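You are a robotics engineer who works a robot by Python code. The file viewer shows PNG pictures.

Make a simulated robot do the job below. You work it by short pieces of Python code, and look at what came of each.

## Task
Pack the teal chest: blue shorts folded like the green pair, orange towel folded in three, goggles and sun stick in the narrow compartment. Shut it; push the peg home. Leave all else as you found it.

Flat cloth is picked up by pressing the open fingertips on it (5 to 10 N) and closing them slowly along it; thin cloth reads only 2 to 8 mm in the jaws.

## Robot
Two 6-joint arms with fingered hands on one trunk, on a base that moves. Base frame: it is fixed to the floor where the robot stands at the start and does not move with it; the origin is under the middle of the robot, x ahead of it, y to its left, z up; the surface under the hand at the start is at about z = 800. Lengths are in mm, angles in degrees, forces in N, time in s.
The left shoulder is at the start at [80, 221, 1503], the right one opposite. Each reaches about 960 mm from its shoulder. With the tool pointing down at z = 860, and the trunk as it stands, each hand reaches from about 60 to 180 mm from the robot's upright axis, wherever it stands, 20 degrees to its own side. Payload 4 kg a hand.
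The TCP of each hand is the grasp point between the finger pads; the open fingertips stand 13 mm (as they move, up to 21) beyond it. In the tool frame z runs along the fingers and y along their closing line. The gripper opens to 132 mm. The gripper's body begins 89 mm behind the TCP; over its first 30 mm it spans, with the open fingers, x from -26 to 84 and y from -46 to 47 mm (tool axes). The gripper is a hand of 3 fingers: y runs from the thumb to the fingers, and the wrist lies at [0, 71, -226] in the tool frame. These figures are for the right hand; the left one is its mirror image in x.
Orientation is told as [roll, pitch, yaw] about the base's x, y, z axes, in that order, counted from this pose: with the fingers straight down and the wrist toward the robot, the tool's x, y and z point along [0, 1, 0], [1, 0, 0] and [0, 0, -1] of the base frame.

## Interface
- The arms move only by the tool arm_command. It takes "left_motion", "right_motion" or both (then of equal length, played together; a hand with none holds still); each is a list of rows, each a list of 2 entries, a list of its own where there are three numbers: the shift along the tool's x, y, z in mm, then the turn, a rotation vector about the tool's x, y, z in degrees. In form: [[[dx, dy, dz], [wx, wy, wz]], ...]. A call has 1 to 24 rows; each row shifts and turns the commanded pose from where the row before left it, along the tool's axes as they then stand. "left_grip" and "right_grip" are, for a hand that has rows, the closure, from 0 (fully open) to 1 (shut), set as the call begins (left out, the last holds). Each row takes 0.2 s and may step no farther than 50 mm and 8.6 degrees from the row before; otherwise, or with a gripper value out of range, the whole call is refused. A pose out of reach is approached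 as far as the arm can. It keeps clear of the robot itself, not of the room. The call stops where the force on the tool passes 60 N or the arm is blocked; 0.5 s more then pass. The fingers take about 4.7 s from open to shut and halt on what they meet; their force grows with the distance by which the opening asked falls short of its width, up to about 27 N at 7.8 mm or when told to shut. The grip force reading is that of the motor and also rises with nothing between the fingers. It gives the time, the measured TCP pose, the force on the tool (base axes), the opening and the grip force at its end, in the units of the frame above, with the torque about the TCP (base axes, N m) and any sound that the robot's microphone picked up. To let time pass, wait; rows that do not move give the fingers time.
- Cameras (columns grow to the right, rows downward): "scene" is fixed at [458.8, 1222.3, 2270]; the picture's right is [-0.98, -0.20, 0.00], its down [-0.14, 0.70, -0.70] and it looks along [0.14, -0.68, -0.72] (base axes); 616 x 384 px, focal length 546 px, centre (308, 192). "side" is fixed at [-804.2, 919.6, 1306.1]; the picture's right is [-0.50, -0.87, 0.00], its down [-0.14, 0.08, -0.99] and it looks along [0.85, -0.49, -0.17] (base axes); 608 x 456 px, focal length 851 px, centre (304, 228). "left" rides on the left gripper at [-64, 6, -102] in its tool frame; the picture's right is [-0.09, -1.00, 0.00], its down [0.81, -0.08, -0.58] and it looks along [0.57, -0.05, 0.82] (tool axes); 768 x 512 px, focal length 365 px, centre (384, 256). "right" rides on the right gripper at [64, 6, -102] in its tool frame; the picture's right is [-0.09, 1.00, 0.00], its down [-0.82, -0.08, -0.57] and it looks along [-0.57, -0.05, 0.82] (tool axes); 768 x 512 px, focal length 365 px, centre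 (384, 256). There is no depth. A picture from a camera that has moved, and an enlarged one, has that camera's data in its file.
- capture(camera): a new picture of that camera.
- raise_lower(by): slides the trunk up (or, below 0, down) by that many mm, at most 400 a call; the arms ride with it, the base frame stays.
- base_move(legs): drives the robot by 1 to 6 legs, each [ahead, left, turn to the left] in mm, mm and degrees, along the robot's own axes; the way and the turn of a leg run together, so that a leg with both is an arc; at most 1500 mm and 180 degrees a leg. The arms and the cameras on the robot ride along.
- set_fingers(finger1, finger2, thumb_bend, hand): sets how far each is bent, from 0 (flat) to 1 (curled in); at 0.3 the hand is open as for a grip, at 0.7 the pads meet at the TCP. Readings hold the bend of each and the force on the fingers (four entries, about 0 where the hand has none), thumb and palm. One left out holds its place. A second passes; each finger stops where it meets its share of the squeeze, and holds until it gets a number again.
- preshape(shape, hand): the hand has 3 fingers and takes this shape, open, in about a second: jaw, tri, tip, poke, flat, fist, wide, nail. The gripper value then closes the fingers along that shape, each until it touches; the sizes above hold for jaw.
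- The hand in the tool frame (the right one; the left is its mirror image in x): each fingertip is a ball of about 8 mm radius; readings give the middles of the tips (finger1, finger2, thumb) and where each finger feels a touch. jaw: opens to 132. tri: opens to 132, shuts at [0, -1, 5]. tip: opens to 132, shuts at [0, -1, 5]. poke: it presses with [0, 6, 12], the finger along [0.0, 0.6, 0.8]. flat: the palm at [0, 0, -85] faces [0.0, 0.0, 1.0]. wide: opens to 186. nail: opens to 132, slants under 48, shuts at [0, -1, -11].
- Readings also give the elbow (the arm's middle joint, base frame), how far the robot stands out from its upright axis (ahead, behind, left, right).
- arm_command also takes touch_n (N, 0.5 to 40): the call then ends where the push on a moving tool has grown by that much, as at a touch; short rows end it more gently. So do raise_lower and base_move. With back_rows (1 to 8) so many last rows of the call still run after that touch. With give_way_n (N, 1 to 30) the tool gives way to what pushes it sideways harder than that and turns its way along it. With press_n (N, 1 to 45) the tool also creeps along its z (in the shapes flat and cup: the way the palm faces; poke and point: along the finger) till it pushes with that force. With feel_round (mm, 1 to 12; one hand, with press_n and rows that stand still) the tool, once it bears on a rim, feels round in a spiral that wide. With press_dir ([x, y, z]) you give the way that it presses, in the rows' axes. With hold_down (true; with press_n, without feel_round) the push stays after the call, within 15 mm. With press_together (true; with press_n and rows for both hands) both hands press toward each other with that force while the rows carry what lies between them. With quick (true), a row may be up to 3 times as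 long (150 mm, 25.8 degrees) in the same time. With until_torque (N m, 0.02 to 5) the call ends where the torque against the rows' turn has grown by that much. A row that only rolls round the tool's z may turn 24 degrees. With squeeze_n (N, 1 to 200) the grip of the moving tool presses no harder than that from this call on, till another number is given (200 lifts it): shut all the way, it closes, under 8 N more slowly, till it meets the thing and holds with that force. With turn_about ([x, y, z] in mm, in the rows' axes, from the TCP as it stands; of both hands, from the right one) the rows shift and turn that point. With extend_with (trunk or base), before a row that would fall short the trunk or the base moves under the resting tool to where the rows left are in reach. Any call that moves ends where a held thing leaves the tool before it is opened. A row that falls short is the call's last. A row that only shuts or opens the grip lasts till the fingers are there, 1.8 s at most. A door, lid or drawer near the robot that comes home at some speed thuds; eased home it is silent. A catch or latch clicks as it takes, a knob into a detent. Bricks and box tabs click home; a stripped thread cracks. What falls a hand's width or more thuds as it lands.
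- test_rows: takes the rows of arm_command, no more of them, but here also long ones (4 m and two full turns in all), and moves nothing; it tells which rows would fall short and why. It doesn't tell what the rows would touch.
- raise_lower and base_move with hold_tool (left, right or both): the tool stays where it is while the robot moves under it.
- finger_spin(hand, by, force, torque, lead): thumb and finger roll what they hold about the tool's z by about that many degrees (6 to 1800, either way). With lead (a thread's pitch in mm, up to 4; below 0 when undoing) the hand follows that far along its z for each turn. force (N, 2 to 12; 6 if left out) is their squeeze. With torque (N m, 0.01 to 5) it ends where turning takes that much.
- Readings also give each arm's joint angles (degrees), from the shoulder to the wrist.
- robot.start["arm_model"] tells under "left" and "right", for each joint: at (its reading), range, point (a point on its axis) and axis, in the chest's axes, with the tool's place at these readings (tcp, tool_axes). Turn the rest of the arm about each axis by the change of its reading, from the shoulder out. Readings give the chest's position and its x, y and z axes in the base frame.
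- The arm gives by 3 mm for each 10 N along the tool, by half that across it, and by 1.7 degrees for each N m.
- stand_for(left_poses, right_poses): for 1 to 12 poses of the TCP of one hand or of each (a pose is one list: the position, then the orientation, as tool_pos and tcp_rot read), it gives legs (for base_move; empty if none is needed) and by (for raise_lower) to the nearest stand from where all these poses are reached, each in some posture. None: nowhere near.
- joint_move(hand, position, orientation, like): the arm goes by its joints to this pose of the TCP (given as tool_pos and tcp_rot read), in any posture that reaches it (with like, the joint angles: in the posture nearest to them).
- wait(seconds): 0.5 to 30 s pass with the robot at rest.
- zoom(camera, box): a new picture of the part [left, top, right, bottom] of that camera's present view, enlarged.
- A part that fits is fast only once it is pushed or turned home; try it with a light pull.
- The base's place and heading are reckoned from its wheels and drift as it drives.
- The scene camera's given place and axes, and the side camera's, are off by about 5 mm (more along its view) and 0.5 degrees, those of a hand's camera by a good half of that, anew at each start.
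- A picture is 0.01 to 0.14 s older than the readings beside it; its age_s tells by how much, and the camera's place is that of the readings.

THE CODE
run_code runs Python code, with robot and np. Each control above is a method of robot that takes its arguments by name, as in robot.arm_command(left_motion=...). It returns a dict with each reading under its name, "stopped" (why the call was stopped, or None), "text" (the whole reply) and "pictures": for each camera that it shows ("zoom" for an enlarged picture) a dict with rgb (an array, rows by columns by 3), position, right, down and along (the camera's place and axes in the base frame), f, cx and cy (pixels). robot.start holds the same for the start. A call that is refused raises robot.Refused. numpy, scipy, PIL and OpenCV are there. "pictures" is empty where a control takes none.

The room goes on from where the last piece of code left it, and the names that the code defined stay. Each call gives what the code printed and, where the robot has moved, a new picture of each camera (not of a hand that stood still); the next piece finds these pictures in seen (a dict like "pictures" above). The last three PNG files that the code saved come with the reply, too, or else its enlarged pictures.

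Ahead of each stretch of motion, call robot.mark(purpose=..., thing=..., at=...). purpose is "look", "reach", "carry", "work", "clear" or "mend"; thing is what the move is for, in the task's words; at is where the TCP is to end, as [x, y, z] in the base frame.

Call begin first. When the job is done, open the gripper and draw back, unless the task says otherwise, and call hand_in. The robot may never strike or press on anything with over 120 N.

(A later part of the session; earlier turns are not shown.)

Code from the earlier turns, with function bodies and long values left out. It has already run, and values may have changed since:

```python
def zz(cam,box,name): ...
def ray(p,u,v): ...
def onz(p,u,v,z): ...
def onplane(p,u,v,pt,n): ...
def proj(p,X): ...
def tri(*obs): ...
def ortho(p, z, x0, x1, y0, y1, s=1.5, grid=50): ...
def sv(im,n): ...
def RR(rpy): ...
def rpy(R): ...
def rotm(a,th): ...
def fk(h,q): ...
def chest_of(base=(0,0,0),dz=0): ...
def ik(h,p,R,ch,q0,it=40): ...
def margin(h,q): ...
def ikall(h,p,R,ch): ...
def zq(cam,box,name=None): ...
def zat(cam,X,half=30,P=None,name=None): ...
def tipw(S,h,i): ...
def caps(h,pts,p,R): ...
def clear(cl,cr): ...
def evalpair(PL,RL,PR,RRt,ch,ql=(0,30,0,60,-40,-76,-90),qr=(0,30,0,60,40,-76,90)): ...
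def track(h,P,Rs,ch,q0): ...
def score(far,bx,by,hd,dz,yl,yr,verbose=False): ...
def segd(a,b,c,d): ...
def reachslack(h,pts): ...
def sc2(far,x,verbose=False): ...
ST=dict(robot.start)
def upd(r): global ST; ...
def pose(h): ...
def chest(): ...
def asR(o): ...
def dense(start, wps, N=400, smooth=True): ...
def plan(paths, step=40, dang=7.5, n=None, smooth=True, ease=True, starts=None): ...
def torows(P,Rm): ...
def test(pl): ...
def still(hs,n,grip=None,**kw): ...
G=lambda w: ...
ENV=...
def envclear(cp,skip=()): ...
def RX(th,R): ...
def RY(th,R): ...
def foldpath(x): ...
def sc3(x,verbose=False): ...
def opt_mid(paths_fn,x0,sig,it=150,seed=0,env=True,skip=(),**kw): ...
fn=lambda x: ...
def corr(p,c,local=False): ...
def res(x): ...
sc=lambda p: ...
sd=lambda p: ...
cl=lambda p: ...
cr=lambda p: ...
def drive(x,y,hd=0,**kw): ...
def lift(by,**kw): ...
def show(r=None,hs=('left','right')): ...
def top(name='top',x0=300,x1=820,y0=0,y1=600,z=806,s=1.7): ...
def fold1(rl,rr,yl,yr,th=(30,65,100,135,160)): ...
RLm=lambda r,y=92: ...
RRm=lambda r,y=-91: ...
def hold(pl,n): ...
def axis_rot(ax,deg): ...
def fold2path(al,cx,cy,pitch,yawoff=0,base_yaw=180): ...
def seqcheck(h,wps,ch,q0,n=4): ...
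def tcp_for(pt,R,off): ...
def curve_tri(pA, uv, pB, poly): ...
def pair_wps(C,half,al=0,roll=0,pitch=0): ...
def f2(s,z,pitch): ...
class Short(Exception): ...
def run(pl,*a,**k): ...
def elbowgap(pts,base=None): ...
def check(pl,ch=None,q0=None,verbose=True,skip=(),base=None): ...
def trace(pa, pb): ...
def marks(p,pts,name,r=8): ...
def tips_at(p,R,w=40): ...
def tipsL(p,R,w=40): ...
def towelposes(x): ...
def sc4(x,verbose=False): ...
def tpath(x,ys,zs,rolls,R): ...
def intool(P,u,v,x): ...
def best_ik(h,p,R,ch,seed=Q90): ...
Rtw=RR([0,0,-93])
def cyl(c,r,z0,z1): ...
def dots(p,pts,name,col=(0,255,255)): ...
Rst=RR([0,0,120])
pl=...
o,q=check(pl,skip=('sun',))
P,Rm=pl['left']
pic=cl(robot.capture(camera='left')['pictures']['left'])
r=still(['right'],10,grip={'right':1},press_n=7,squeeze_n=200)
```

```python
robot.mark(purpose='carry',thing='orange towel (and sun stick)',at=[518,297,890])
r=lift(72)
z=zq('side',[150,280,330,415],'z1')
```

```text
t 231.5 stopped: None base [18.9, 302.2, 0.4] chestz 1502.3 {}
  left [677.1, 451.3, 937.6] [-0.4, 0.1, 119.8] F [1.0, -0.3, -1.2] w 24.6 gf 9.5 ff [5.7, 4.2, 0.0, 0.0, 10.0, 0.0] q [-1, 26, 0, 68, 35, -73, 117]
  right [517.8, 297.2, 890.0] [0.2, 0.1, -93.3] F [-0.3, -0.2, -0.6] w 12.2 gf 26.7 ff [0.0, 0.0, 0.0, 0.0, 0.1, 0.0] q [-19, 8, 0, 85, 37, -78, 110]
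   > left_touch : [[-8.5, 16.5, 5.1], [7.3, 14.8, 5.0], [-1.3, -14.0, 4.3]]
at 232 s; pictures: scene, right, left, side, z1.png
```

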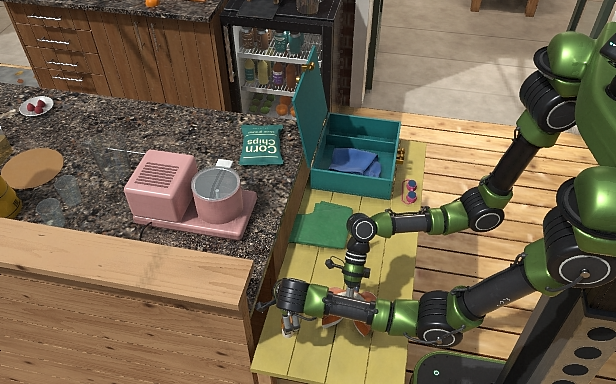

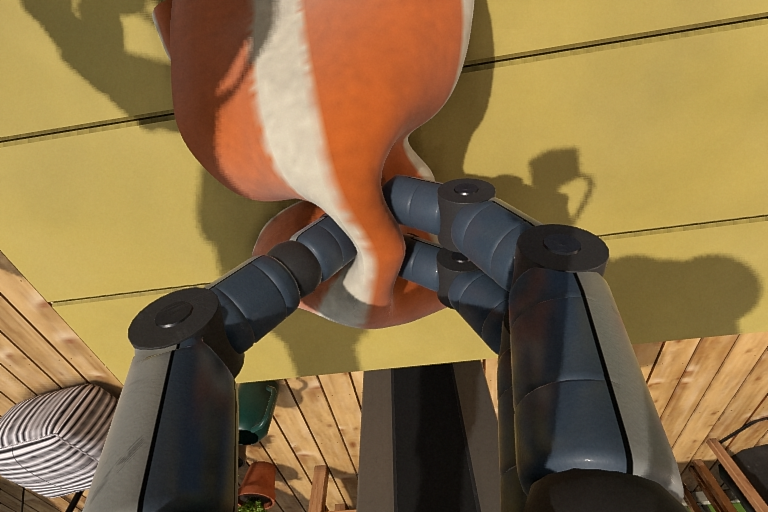

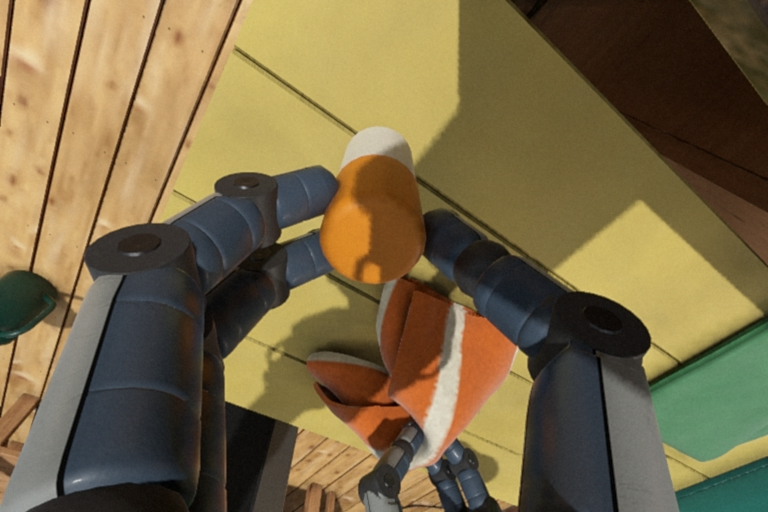

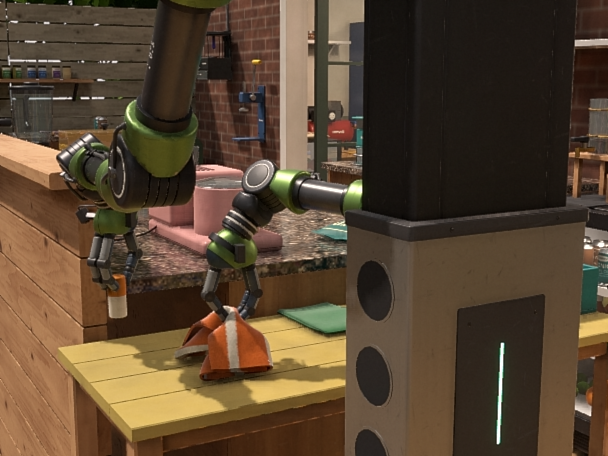

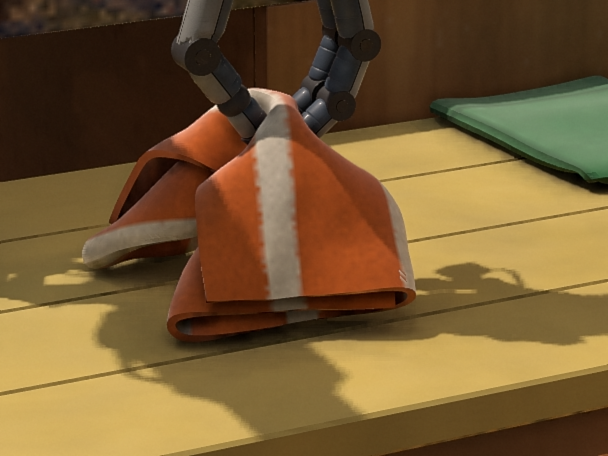

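```python
zs=sd(z)
zl=cl(zq('left',[270,260,570,460+0],'z2'))
zl=cl(zq('left',[250,270,580,490],'z2'))
zc=sc(zq('scene',[300,275,400,338],'z3'))
```

```text
at 232 s; pictures: z2.png, z3.png
```

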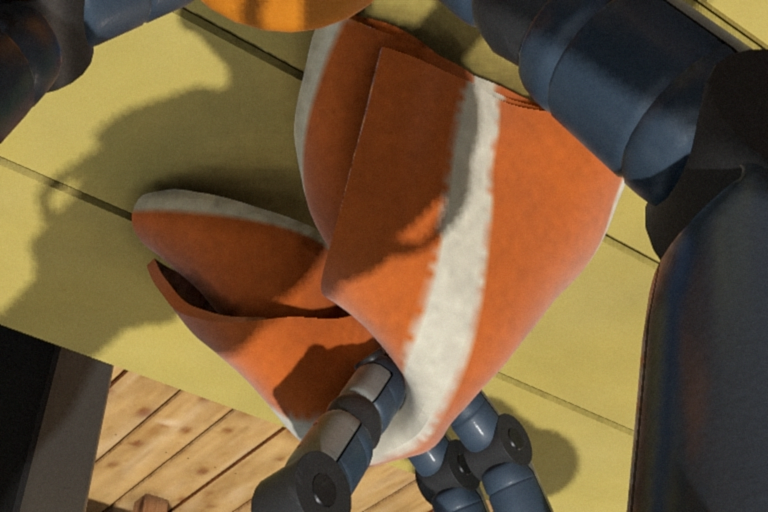

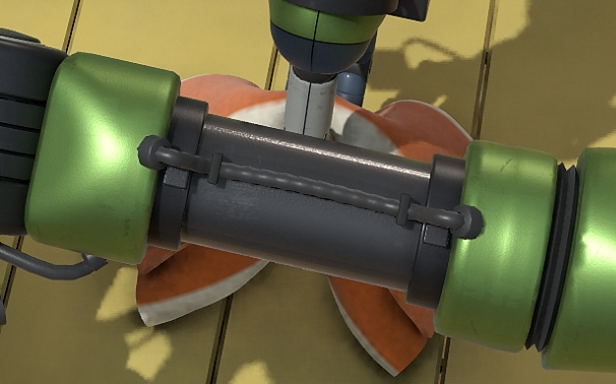

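```python
print('near +y corner',tri((zs,170,325),(zc,395,375)),tri((zs,170,325),(zl,134,215)))
print('far +y corner',tri((zs,85,258),(zc,147,322)))
print('flap near',tri((zs,207,300),(zl,150,263)))
print('flap far',tri((zs,110,222),(zl,382,48)))
print('near -y corner on x=430/450',onplane(zs,412,297,[430,0,0],[1,0,0]) if True else 0, onplane(zs,412,297,[450,0,0],[1,0,0]))
```

```text
near +y corner (array([464.6, 378.6, 812. ]), [0.6, 0.6]) (array([455.9, 382.7, 815. ]), [1.1, 1.1])
far +y corner (array([588.5, 373.5, 810.8]), [0.2, 0.2])
flap near (array([446.7, 367.5, 827.3]), [2.1, 2.1])
flap far (array([591.6, 359.6, 826.2]), [2.3, 2.3])
near -y corner on x=430/450 [430.   259.86 816.59] [450.   249.2  808.74]
at 232 s; pictures: none, as the robot has not moved
```

```python
qR=np.array(ST['right_joint angles'])
for by in (-60,-100,-140,-180):
  for dz in (0,-50):
    ch=chest_of((19,by,0),dz);print('base',by,dz)
    for nm,p,R in [('tw_hi',[520,-342,1050],RY(-35,RR([0,0,-91]))),('tw_lo',[591,-342,850],RR([0,0,-91])),('gog',[366,-258,820],RR([0,0,-87])),('put_hi',[540,-497,940],RR([0,0,-178])),('put',[540,-497,826],RR([0,0,-178]))]:
        sd_=qR.copy()
        if 'put' in nm: sd_[6]=160;sd_[4]=0
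        print('  ',nm,best_ik('right',np.array(p,float),R,ch,seed=sd_))
```

```text
base -60 0
   tw_hi e0 m18[24, -7, 122, 51, -97, 69] eg97
   tw_lo e0 m23[15, 22, 58, 39, -92, 73] eg252
   gog e0 m23[10, -15, 97, 39, -92, 75] eg68
   put_hi e0 m27[31, 7, 94, 22, -68, 145] eg184
   put e0 m36[31, 9, 73, 27, -50, 136] eg193
base -60 -50
   tw_hi e0 m12[24, -4, 128, 52, -103, 76] eg115
   tw_lo e0 m16[15, 20, 70, 39, -99, 79] eg242
   gog e0 m16[10, -16, 106, 39, -99, 80] eg64
   put_hi e0 m24[31, 9, 101, 21, -75, 148] eg191
   put e0 m32[31, 8, 83, 24, -58, 140] eg184
base -100 0
   tw_hi e0 m22[18, -9, 124, 48, -93, 73] eg87
   tw_lo e0 m25[11, 20, 61, 39, -90, 77] eg237
   gog e0 m28[2, -15, 97, 40, -87, 81] eg75
   put_hi e0 m22[26, 5, 97, 19, -67, 150] eg164
   put e0 m30[26, 6, 77, 24, -48, 142] eg171
base -100 -50
   tw_hi e0 m16[18, -6, 130, 49, -99, 80] eg103
   tw_lo e0 m18[11, 19, 72, 40, -97, 83] eg228
   gog e0 m22[2, -17, 107, 40, -93, 87] eg72
   put_hi e0 m19[26, 6, 104, 18, -74, 153] eg171
   put e0 m26[26, 5, 87, 21, -57, 146] eg164
base -140 0
   tw_hi e0 m22[10, -11, 125, 45, -88, 77] eg83
   tw_lo e0 m28[6, 19, 63, 40, -87, 81] eg224
   gog e0 m34[-7, -15, 97, 40, -81, 88] eg84
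   put_hi e0 m16[21, 2, 100, 16, -65, 156] eg148
   put e0 m23[21, 3, 80, 20, -47, 149] eg154
base -140 -50
   tw_hi e0 m16[10, -7, 131, 45, -94, 84] eg97
   tw_lo e0 m21[6, 18, 73, 40, -94, 87] eg216
   gog e0 m27[-7, -17, 107, 40, -88, 93] eg82
   put_hi e0 m14[21, 4, 107, 15, -73, 158] eg155
   put e0 m20[21, 2, 90, 17, -55, 152] eg147
base -180 0
   tw_hi e0 m21[2, -11, 126, 42, -83, 82] eg85
   tw_lo e0 m31[1, 19, 63, 40, -84, 85] eg215
   gog e0 m39[-15, -14, 96, 40, -76, 94] eg93
   put_hi e0 m10[15, 0, 102, 12, -64, 162] eg135
   put e0 m16[15, 1, 82, 15, -46, 156] eg141
base -180 -50
   tw_hi e0 m15[2, -8, 132, 41, -90, 88] eg96
   tw_lo e0 m24[1, 17, 74, 40, -91, 91] eg207
   gog e0 m32[-15, -15, 106, 39, -83, 100] eg93
   put_hi e0 m9[15, 2, 109, 11, -72, 163] eg142
   put e0 m13[15, 0, 92, 13, -54, 159] eg134
at 232 s; pictures: none, as the robot has not moved
```

```python
Rp=RY(-35,RR([0,0,-91]))
pl=plan({'right':[([518,270,965],RY(-8,RR([0,0,-93]))),([518,190,1030],RY(-22,RR([0,0,-92]))),([520,82,1050],Rp)]},step=22,dang=4)
o,q=check(pl)
robot.mark(purpose='carry',thing='orange towel',at=[520,-340,1050])
r=run(pl)
z=zq('side',[200,160,400,310],'z1')
```

```text
rows 14 L err 0 marg 42 dq 0 | R err 0 marg 22 dq 5 | clear 120 at 1 env (122, 'peg', 4, 'right', 14) elbow 85 qend {'left': [-1, 26, 0, 67, 35, -73, 116], 'right': [14, -10, 0, 125, 47, -90, 75]}
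t 235.3 stopped: None base [18.9, 302.2, 0.4] chestz 1502.2 {}
  right [520.3, 81.7, 1051.0] [35.1, 0.4, -90.8] F [0.4, -0.2, -1.0] w 12.0 gf 26.5 ff [0.0, 0.1, 0.1, 0.0, 0.0, 0.0] q [14, -10, 0, 125, 47, -90, 75]
   > left_touch : [[-8.3, 16.6, 5.6], [6.8, 15.2, 4.6], [-1.6, -13.9, 3.4]]
at 235 s; pictures: scene, right, side, z1.png
```

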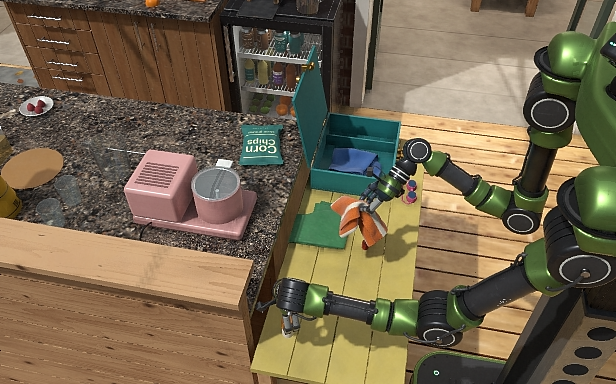

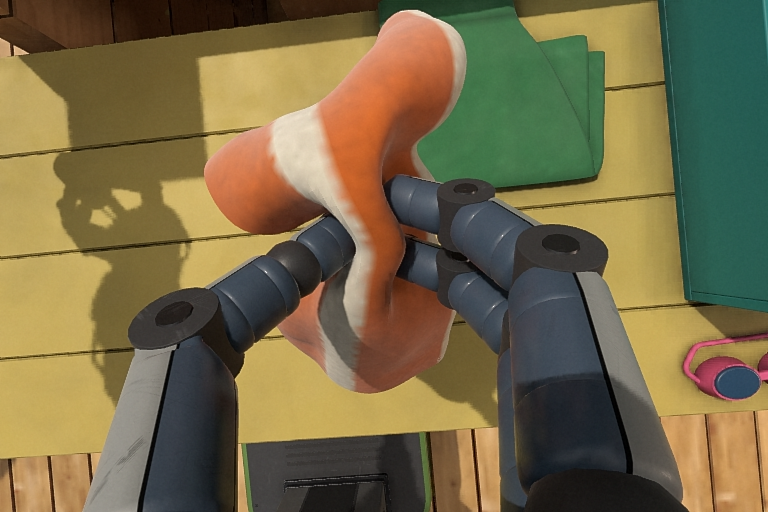

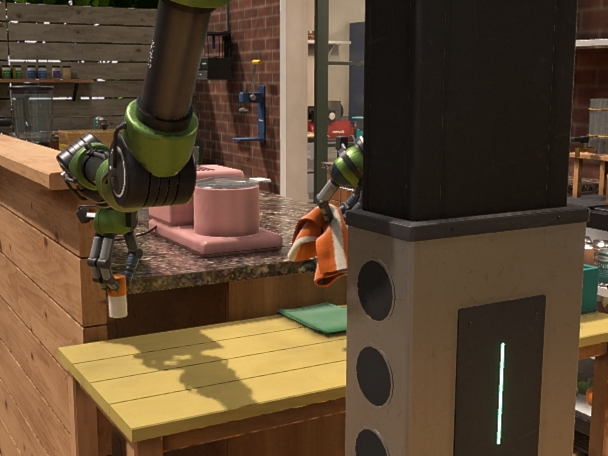

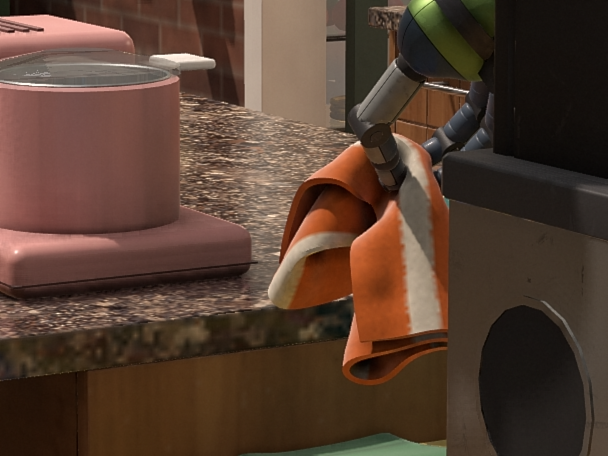

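```python
zs=sd(z)
zc=sc(zq('scene',[310,175,420,255],'z3'))
print(zc['rgb'].shape)
zg=cr(zq('right',[660,310,768,420],'z4'))
```

```text
(384, 616, 3)
at 236 s; pictures: z3.png, z4.png
```

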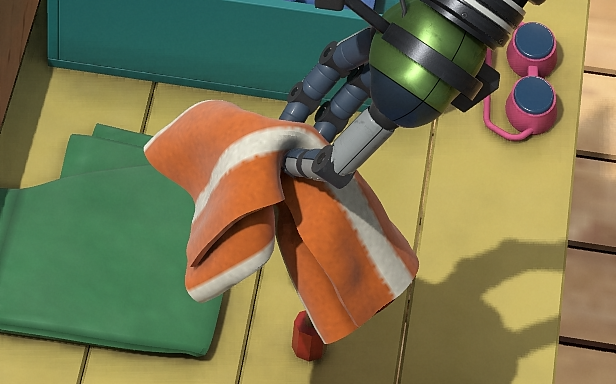

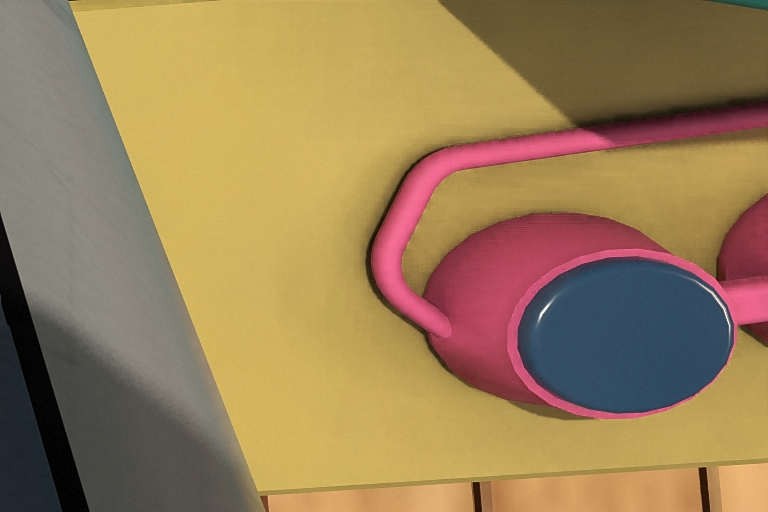

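```python
T=pose('right')[0]
for nm,a,b in [('near +y corner',(352,378),(326,342)),('flap near',(358,342),(357,326)),('far +y corner',(275,300),(196,297)),('flap far',(282,262),(191,266)),('near stripe end',(427,331),(402,288))]:
    X,e=tri((zs,)+a,(zc,)+b);print(nm,(X-T).round(),e)
pr=cr(seen['right'])
print('far -y corner',tri((zc,146,148),(pr,420,12))[0]-T)
for nm,u,v,zz in [('strap tip',372,260,804),('strap corner',425,160,804),('strap far',740,112,804),('cup end',426,315,801),('cup -x',540,404,801),('cup +x',550,213,801),('lens c',625,335,819)]:
    print(nm,onz(zg,u,v,zz))
```

```text
near +y corner [ -31.   55. -115.] [0.3, 0.3]
flap near [-49.  61. -88.] [0.5, 0.5]
far +y corner [ 55.  60. -82.] [0.8, 0.8]
flap far [ 60.  53. -60.] [1.5, 1.5]
near stripe end [-74.  30. -80.] [0.2, 0.2]
far -y corner [103.2 -27.5 -45.7]
strap tip [ 376.86 -186.58  804.  ]
strap corner [ 396.86 -199.05  804.  ]
strap far [ 401.45 -262.06  804.  ]
cup end [ 363.26 -198.5   801.  ]
cup -x [ 342.72 -219.65  801.  ]
cup +x [ 382.66 -225.26  801.  ]
lens c [ 363.51 -222.9   819.  ]
at 236 s; pictures: none, as the robot has not moved
```

```python
robot.mark(purpose='carry',thing='orange towel',at=[530,-345,1050])
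r=drive(19,-125,0.4)
zc=sc(zq('scene',[300,95,430,215],'z3'))
```

```text
t 239.7 stopped: None base [22.6, -128.8, 0.2] chestz 1502.2 {}
  left [679.6, 22.2, 937.9] [-0.4, 0.0, 119.8] F [0.5, -0.6, -1.1] w 25.6 gf 9.9 ff [6.2, 3.7, 0.0, 0.1, 9.7, 0.0] q [-1, 26, 0, 68, 35, -73, 117]
  right [521.9, -346.7, 1050.2] [35.1, 0.3, -91.0] F [0.0, -0.1, -0.5] w 12.0 gf 26.6 ff [0.1, 0.0, 0.0, 0.1, 0.1, 0.1] q [14, -11, 0, 126, 46, -90, 75]
   > left_touch : [[-8.4, 16.4, 5.5], [6.8, 14.9, 4.8], [-0.7, -14.6, 3.7]]
at 240 s; pictures: scene, right, left, side, z3.png
```

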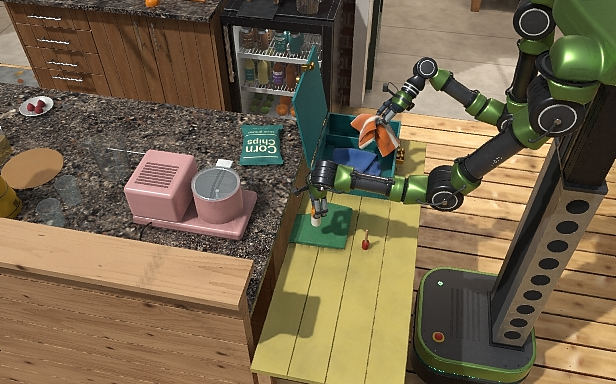

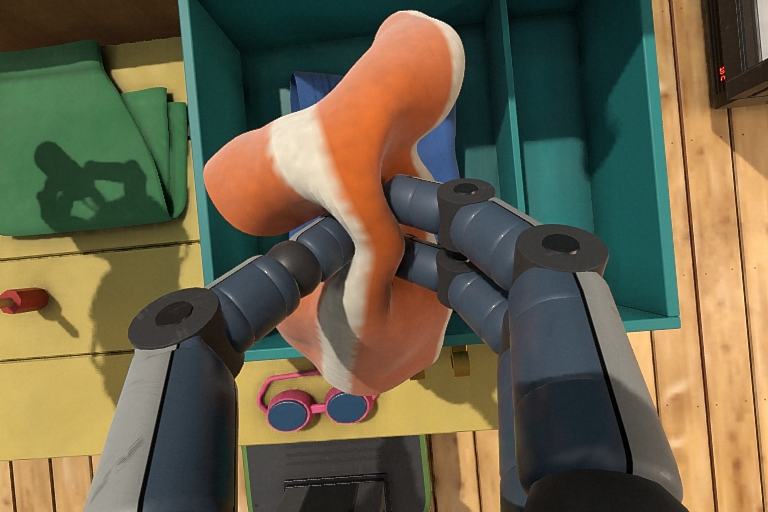

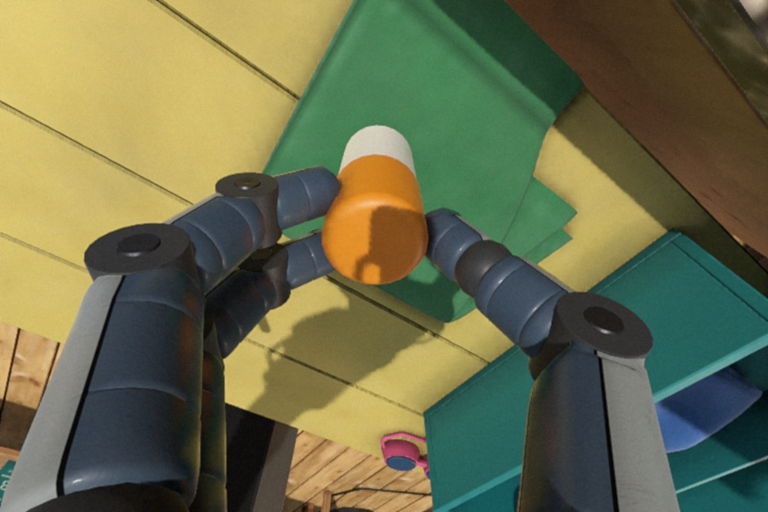

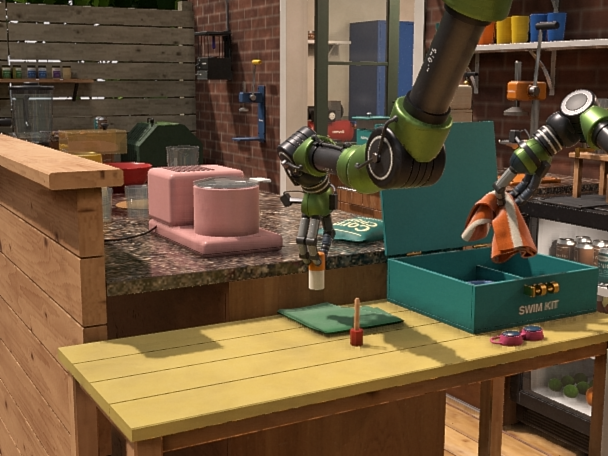

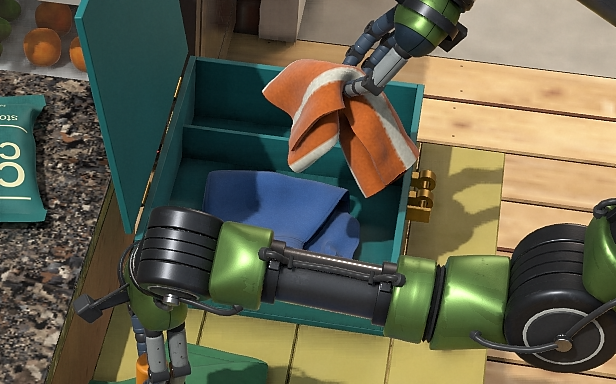

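```python
pr=cr(seen['right'])
print('front-right rim',onz(pr,680,327,899.5))
print('lens',onz(pr,288,416,819),onz(pr,347,407,819))
print('left rim inner',onz(pr,190,0,899.5),onz(pr,211,285,899.5),'outer',onz(pr,178,0,899.5),onz(pr,204,285,899.5))
print('divider',onz(pr,500,0,859.5),onz(pr,519,200,859.5),onz(pr,506,0,859.5),onz(pr,524,200,859.5))
print('right rim inner',onz(pr,636,0,899.5),onz(pr,668,315,899.5))
print('shorts',onz(pr,294,72,830),onz(pr,457,180,820),onz(pr,455,110,820))
zh=cr(zq('right',[390,320,500,394],'z4'))
zs=sd(zq('side',[490,262,590,337],'z5'))
```

```text
front-right rim [ 442.3  -547.56  899.5 ]
lens [ 365.51 -224.65  819.  ] [ 369.93 -284.34  819.  ]
left rim inner [ 725.   -210.85  899.5 ] [ 505.41 -204.38  899.5 ] outer [ 726.3 -201.4  899.5] [ 505.93 -198.84  899.5 ]
divider [ 718.77 -456.24  859.5 ] [ 549.95 -455.78  859.5 ] [ 718.09 -461.16  859.5 ] [ 549.51 -459.89  859.5 ]
right rim inner [ 679.74 -538.82  899.5 ] [ 451.69 -540.07  899.5 ]
shorts [ 696.59 -268.14  830.  ] [ 579.52 -412.34  820.  ] [ 646.19 -416.96  820.  ]
at 240 s; pictures: z4.png, z5.png
```

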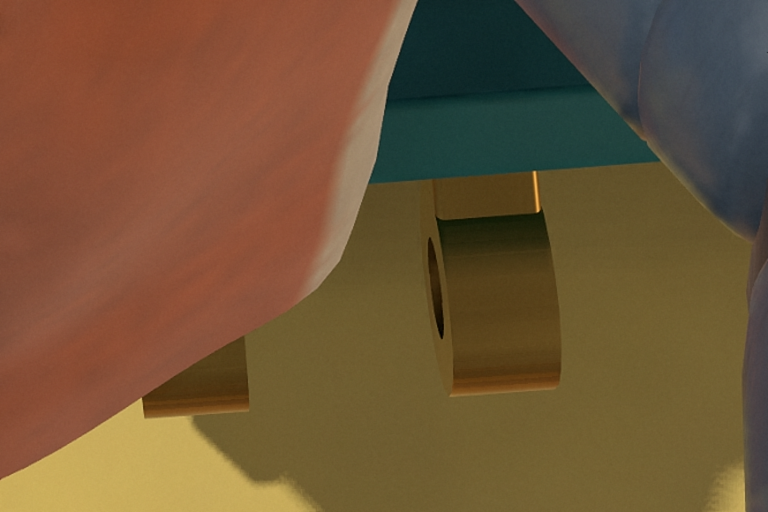

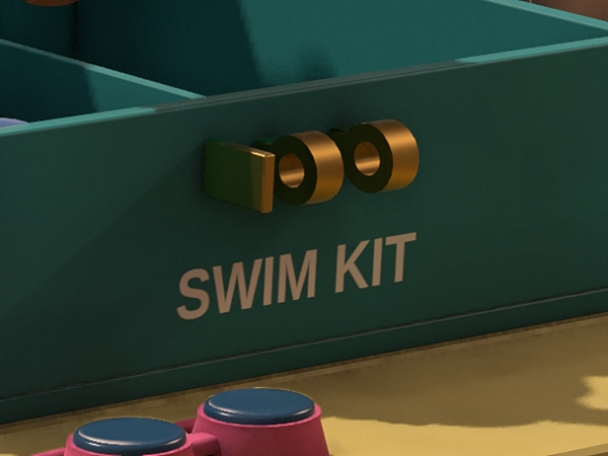

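```python
R91=RR([0,0,-91])
pl=plan({'right':[([542,-341,995],RY(-35,R91)),([552,-338,945],RY(-35,R91)),([585,-337,915],RY(-35,R91))]},step=16,dang=4)
o,q=check(pl,skip=('chest',))
robot.mark(purpose='carry',thing='orange towel',at=[594,-337,850])
r=run(pl)
zc=sc(zq('scene',[310,115,410,200],'z3'))
zs=sd(zq('side',[430,200,570,305],'z5'))
```

```text
rows 10 L err 0 marg 42 dq 0 | R err 0 marg 24 dq 3 | clear 298 at 10 env (124, 'lid', 4, 'right', 10) elbow 83 qend {'left': [-1, 26, 0, 67, 35, -73, 116], 'right': [10, -3, 0, 95, 48, -72, 61]}
t 242.6 stopped: None base [22.6, -128.7, 0.2] chestz 1502.3 {}
  right [585.2, -336.6, 914.9] [35.1, 0.2, -91.0] F [-0.2, 0.0, -0.5] w 12.0 gf 26.9 ff [0.0, 0.0, 0.0, 0.0, 0.0, 0.0] q [10, -4, 0, 96, 48, -72, 61]
   > left_touch : [[-9.0, 16.0, 4.8], [7.0, 15.4, 4.4], [-1.1, -14.8, 4.1]]
at 243 s; pictures: scene, right, side, z3.png, z5.png
```

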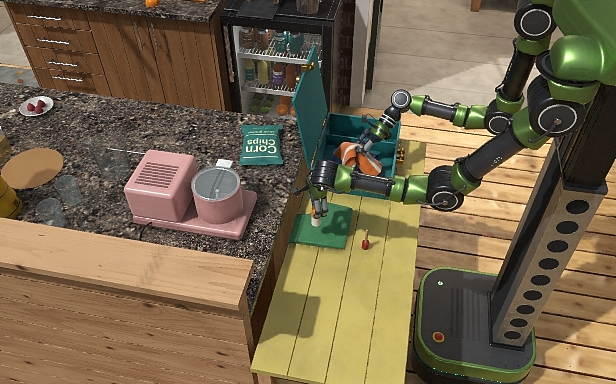

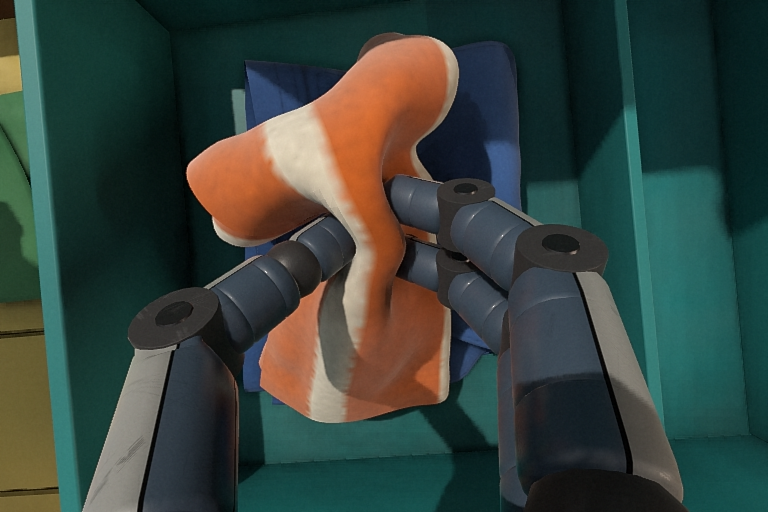

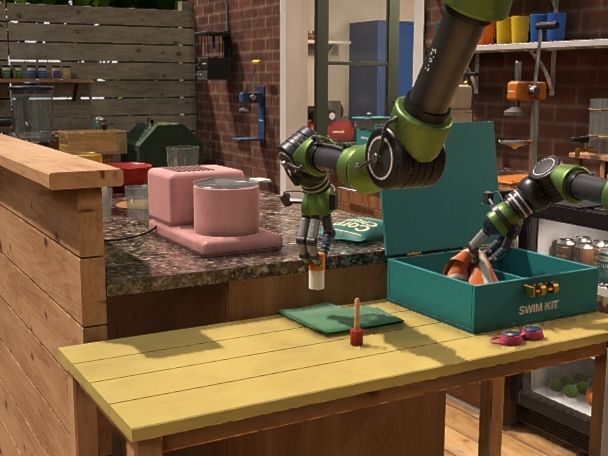

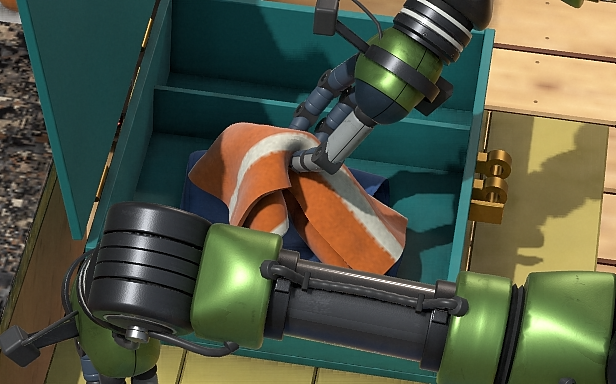

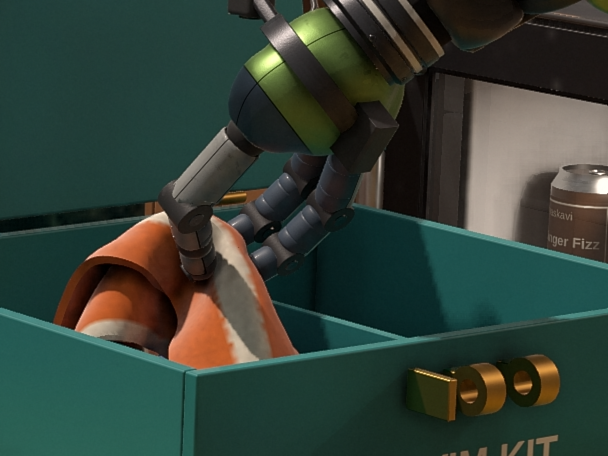

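```python
pr=cr(seen['right'])
off=np.array([3,4.5,-1.5])
def sh(p):
    p=dict(p);p['position']=np.array(p['position'])+off;return p
zc2=sh(zc)
print('near -y corner',tri((pr,448,400),(zc2,406,217)))
print('near stripe',tri((pr,328,421),(zc2,399,256)))
print('near flap',tri((pr,262,388),(zc2,384,275)))
print('far -y corner',tri((pr,410,35),(zc2,189,174)))
print('far flap',tri((pr,187,170),(zc2,232,222)))
print('shorts far corners',tri((pr,500,42),(zc2,192,152)), onz(pr,246,60,825))
```

```text
near -y corner (array([ 494.2, -362.2,  832.7]), [0.4, 0.4])
near stripe (array([ 494.4, -296.9,  847.2]), [0.8, 0.8])
near flap (array([ 509.7, -265.4,  850.4]), [5.2, 5.2])
far -y corner (array([ 684.9, -359.2,  853.6]), [1.6, 1.6])
far flap (array([ 627.3, -260.6,  892.3]), [5.8, 5.8])
shorts far corners (array([ 688.7, -410.1,  833.1]), [0.3, 0.3]) [ 701.61 -264.15  825.  ]
at 243 s; pictures: none, as the robot has not moved
```

```python
pl=plan({'right':[([598,-337,895],RY(-35,R91)),([598,-337,878],RY(-30,R91))]},step=9,dang=3)
r=run(pl)
zc=sc(zq('scene',[310,115,410,200],'z3'))
```

```text
t 244.3 stopped: None base [22.6, -128.7, 0.2] chestz 1502.3 {}
  right [597.4, -336.8, 878.3] [29.8, 0.8, -90.7] F [0.1, -0.1, 0.4] w 12.0 gf 26.8 ff [0.0, 0.0, 0.0, 0.0, 0.1, 0.0] q [10, 1, 0, 86, 48, -72, 61]
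   > left_touch : [[-8.8, 15.8, 4.5], [7.2, 14.8, 5.4], [-1.0, -14.3, 4.2]]
at 244 s; pictures: scene, right, side, z3.png
```

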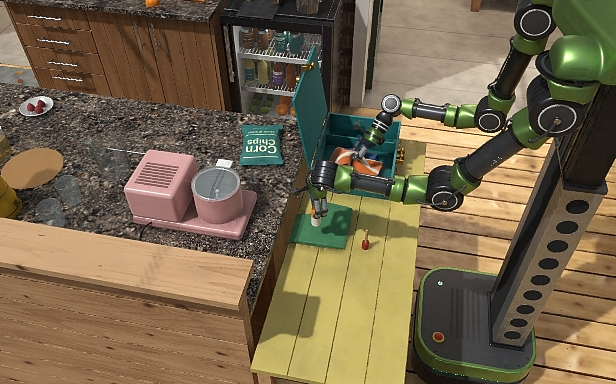

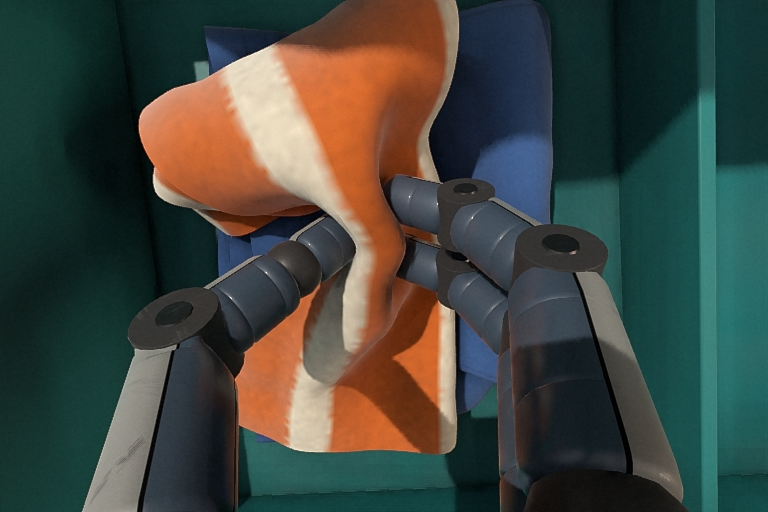

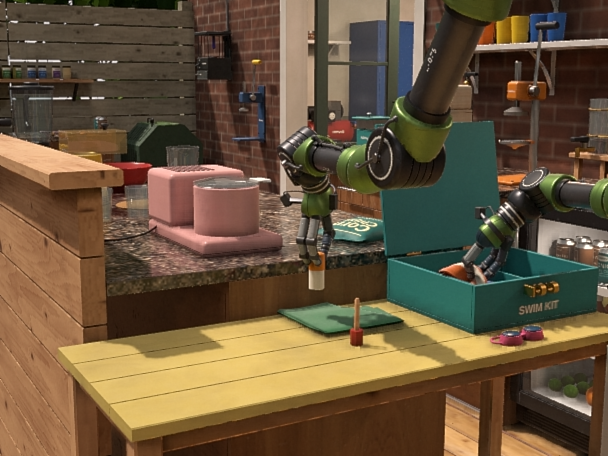

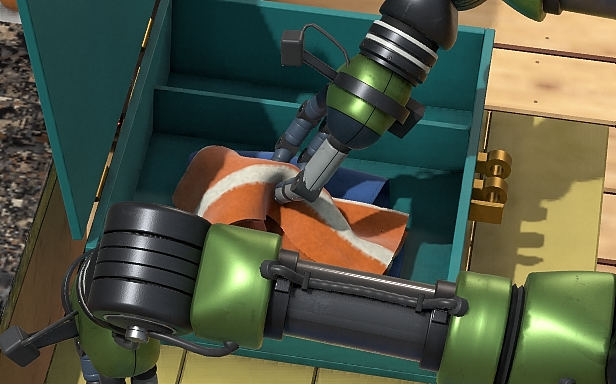

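```python
zr=cr(zq('right',[100,0,460,280],'z1'))
zc=sc(zq('scene',[330,140,385,180],'z3'))
zs=sd(zq('side',[430,235,520,302],'z5'))
```

```text
at 244 s; pictures: z1.png, z3.png, z5.png
```

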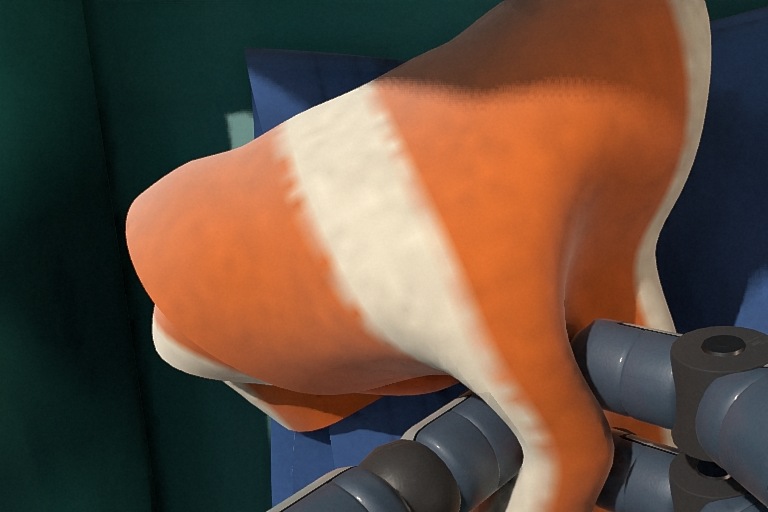

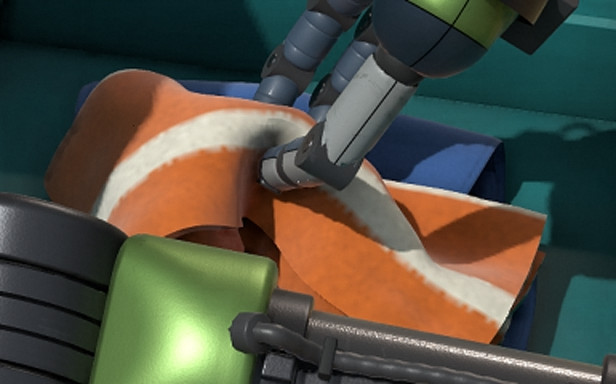

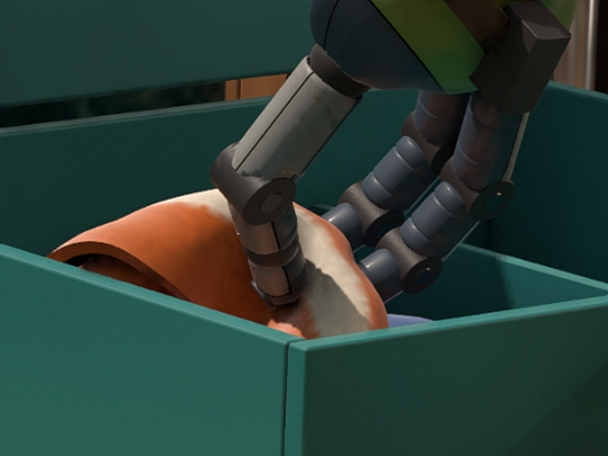

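```python
pl=plan({'right':[([590,-341,866],RY(-15,R91)),([582,-343,854],RY(0,R91))]},step=8,dang=4)
o,q=check(pl,skip=('chest',))
r=run(pl)
zc=sc(zq('scene',[320,130,400,185],'z3'))
```

```text
rows 8 L err 0 marg 42 dq 0 | R err 0 marg 26 dq 3 | clear 292 at 8 env (74, 'lid', 5, 'right', 8) elbow 142 qend {'left': [-1, 26, 0, 67, 35, -73, 116], 'right': [8, 17, 0, 66, 40, -89, 81]}
t 246.4 stopped: None base [22.6, -128.7, 0.2] chestz 1502.3 {}
  right [582.0, -342.8, 854.2] [0.0, 0.1, -90.9] F [1.1, -0.4, 1.5] w 11.6 gf 27.0 ff [0.0, 0.1, 0.1, 0.0, 0.0, 0.1] q [8, 17, 0, 68, 40, -90, 81]
   > left_touch : [[-8.7, 16.0, 5.6], [7.0, 15.1, 5.2], [-0.9, -14.9, 3.9]]
at 247 s; pictures: scene, right, side, z3.png
```

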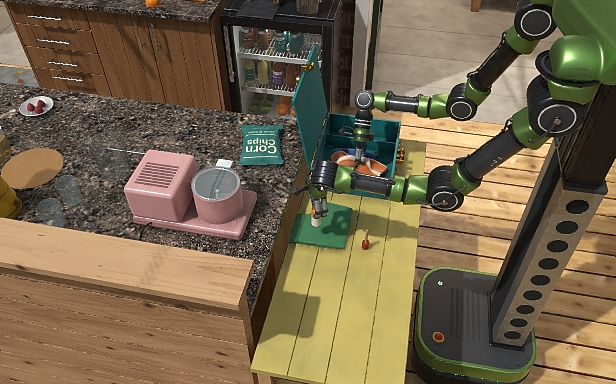

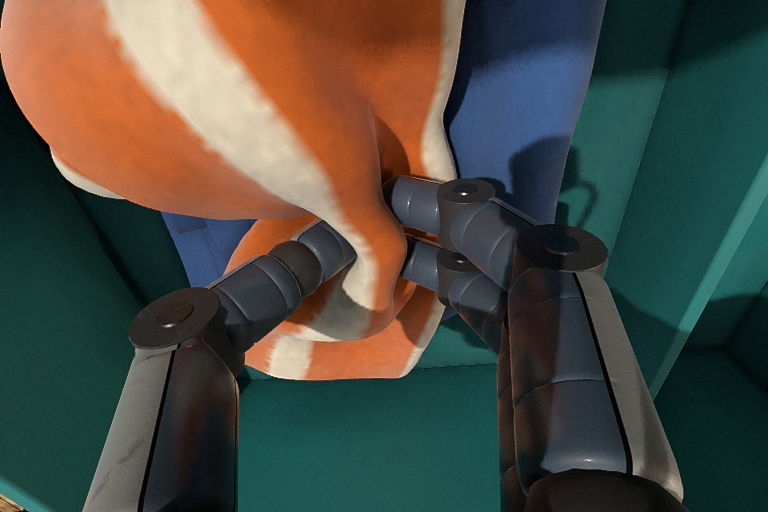

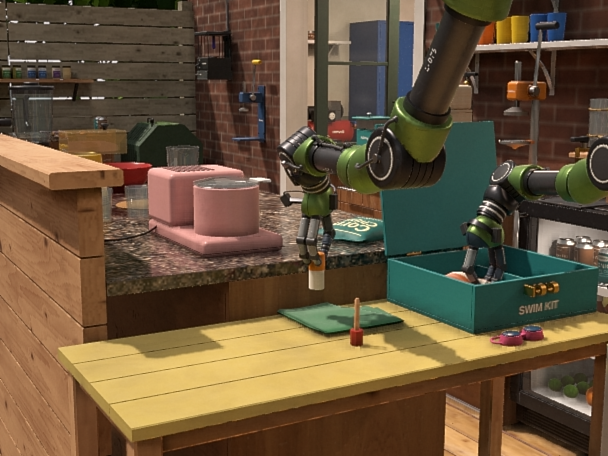

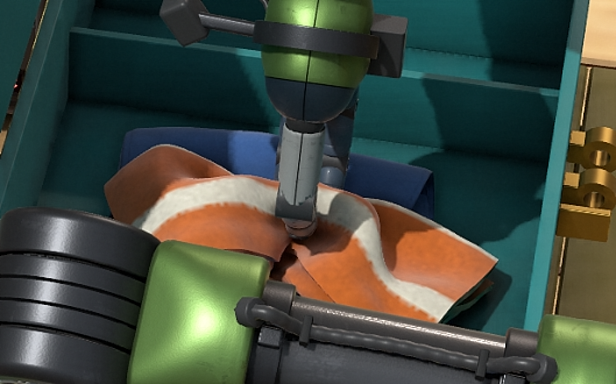

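```python
robot.mark(purpose='clear',thing='orange towel',at=[600,-335,960])
r=still(['right'],1,grip={'right':G(60)})
sv(robot.capture(camera='right')['pictures']['right']['rgb'],'z1')
pl=plan({'right':[([584,-343,890],R91),([600,-335,960],RY(-15,R91))]},step=22,dang=5)
o,q=check(pl,skip=('chest',))
r=run(pl)
zc=sc(zq('scene',[320,130,400,185],'z3'))
```

```text
t 248.1 stopped: None base [22.6, -128.7, 0.2] chestz 1502.2 {}
  right [581.8, -342.9, 853.9] [-0.1, 0.2, -90.9] F [0.2, -0.3, 0.5] w 41.0 gf 8.5 ff [0.0, 0.1, 0.0, 0.1, 0.1, 0.1] q [8, 17, 0, 67, 40, -90, 81]
   > left_mean force : [1.04, -0.28, -0.91]
   > left_touch : [[-7.9, 15.8, 5.1], [7.5, 15.2, 6.0], [-0.9, -15.0, 4.3]]
   > right_mean force : [0.47, -0.51, 0.81]
rows 5 L err 0 marg 42 dq 0 | R err 0 marg 21 dq 8 | clear 278 at 5 env (73, 'lid', 5, 'right', 1) elbow 175 qend {'left': [-1, 26, 0, 67, 35, -73, 116], 'right': [8, 10, 0, 93, 42, -92, 84]}
t 250.1 stopped: None base [22.6, -128.7, 0.2] chestz 1502.2 {}
  right [599.9, -334.2, 959.9] [15.1, 0.2, -91.0] F [-0.2, -0.6, -0.5] w 59.6 gf 0.0 ff [0.0, 0.1, 0.1, 0.1, 0.1, 0.0] q [8, 9, 0, 94, 42, -93, 84]
   > left_touch : [[-8.6, 16.9, 5.1], [7.1, 15.0, 4.9], [-0.6, -15.2, 3.6]]
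at 250 s; pictures: scene, right, side, z1.png, z3.png
```

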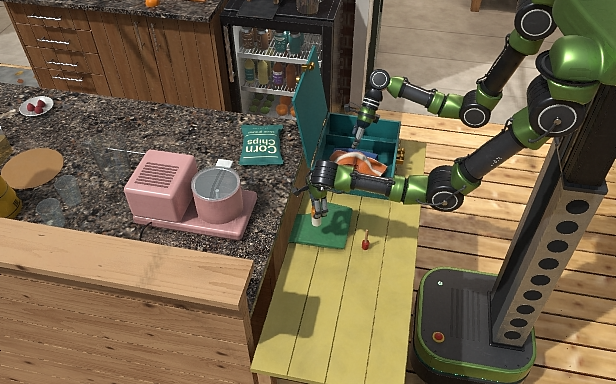

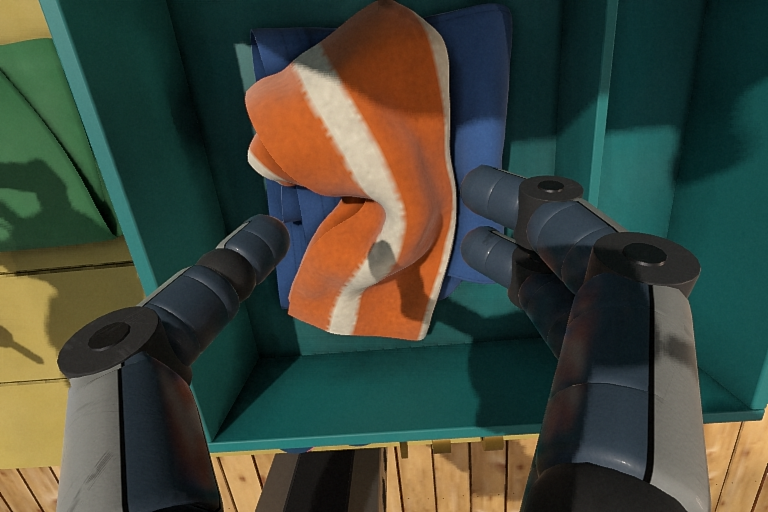

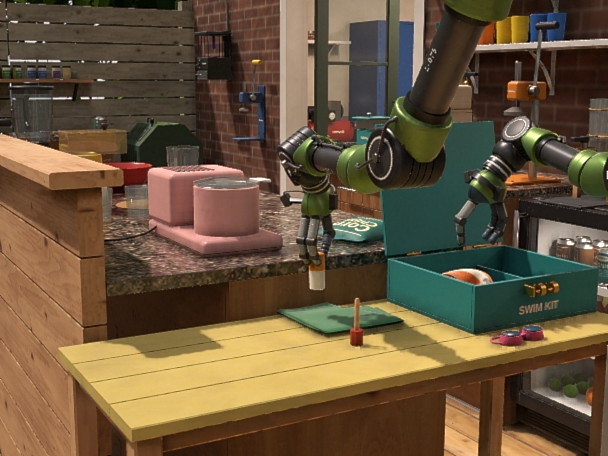

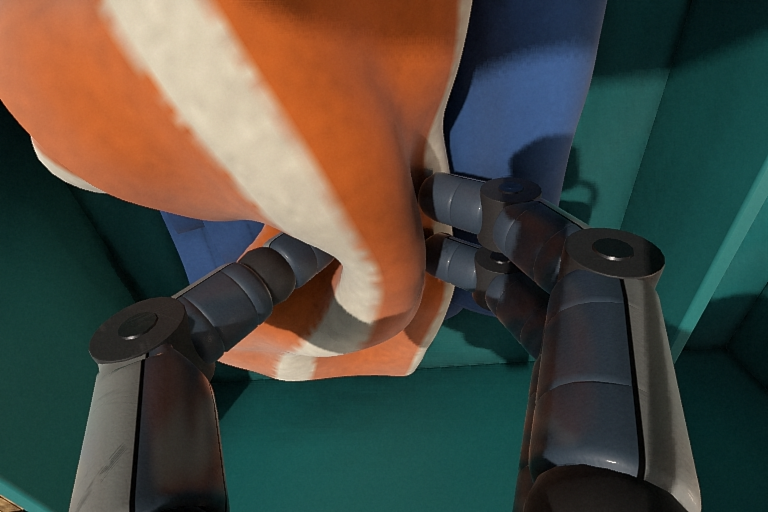

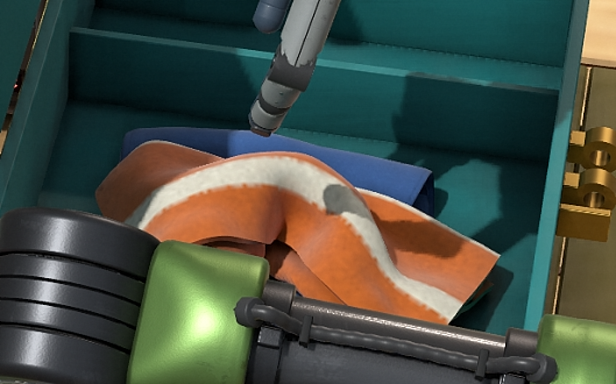

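```python
zr=cr(zq('right',[170,0,530,240],'z1'))
zs=sd(zq('side',[425,245,515,312],'z5'))
pr=cr(seen['right'])
zl=robot.capture(camera='left')['pictures']['left'];sv(zl['rgb'],'z2')
```

```text
(p, z, x0, x1, y0, y1, s=1.5, grid=50)
at 250 s; pictures: z1.png, z5.png, z2.png
```

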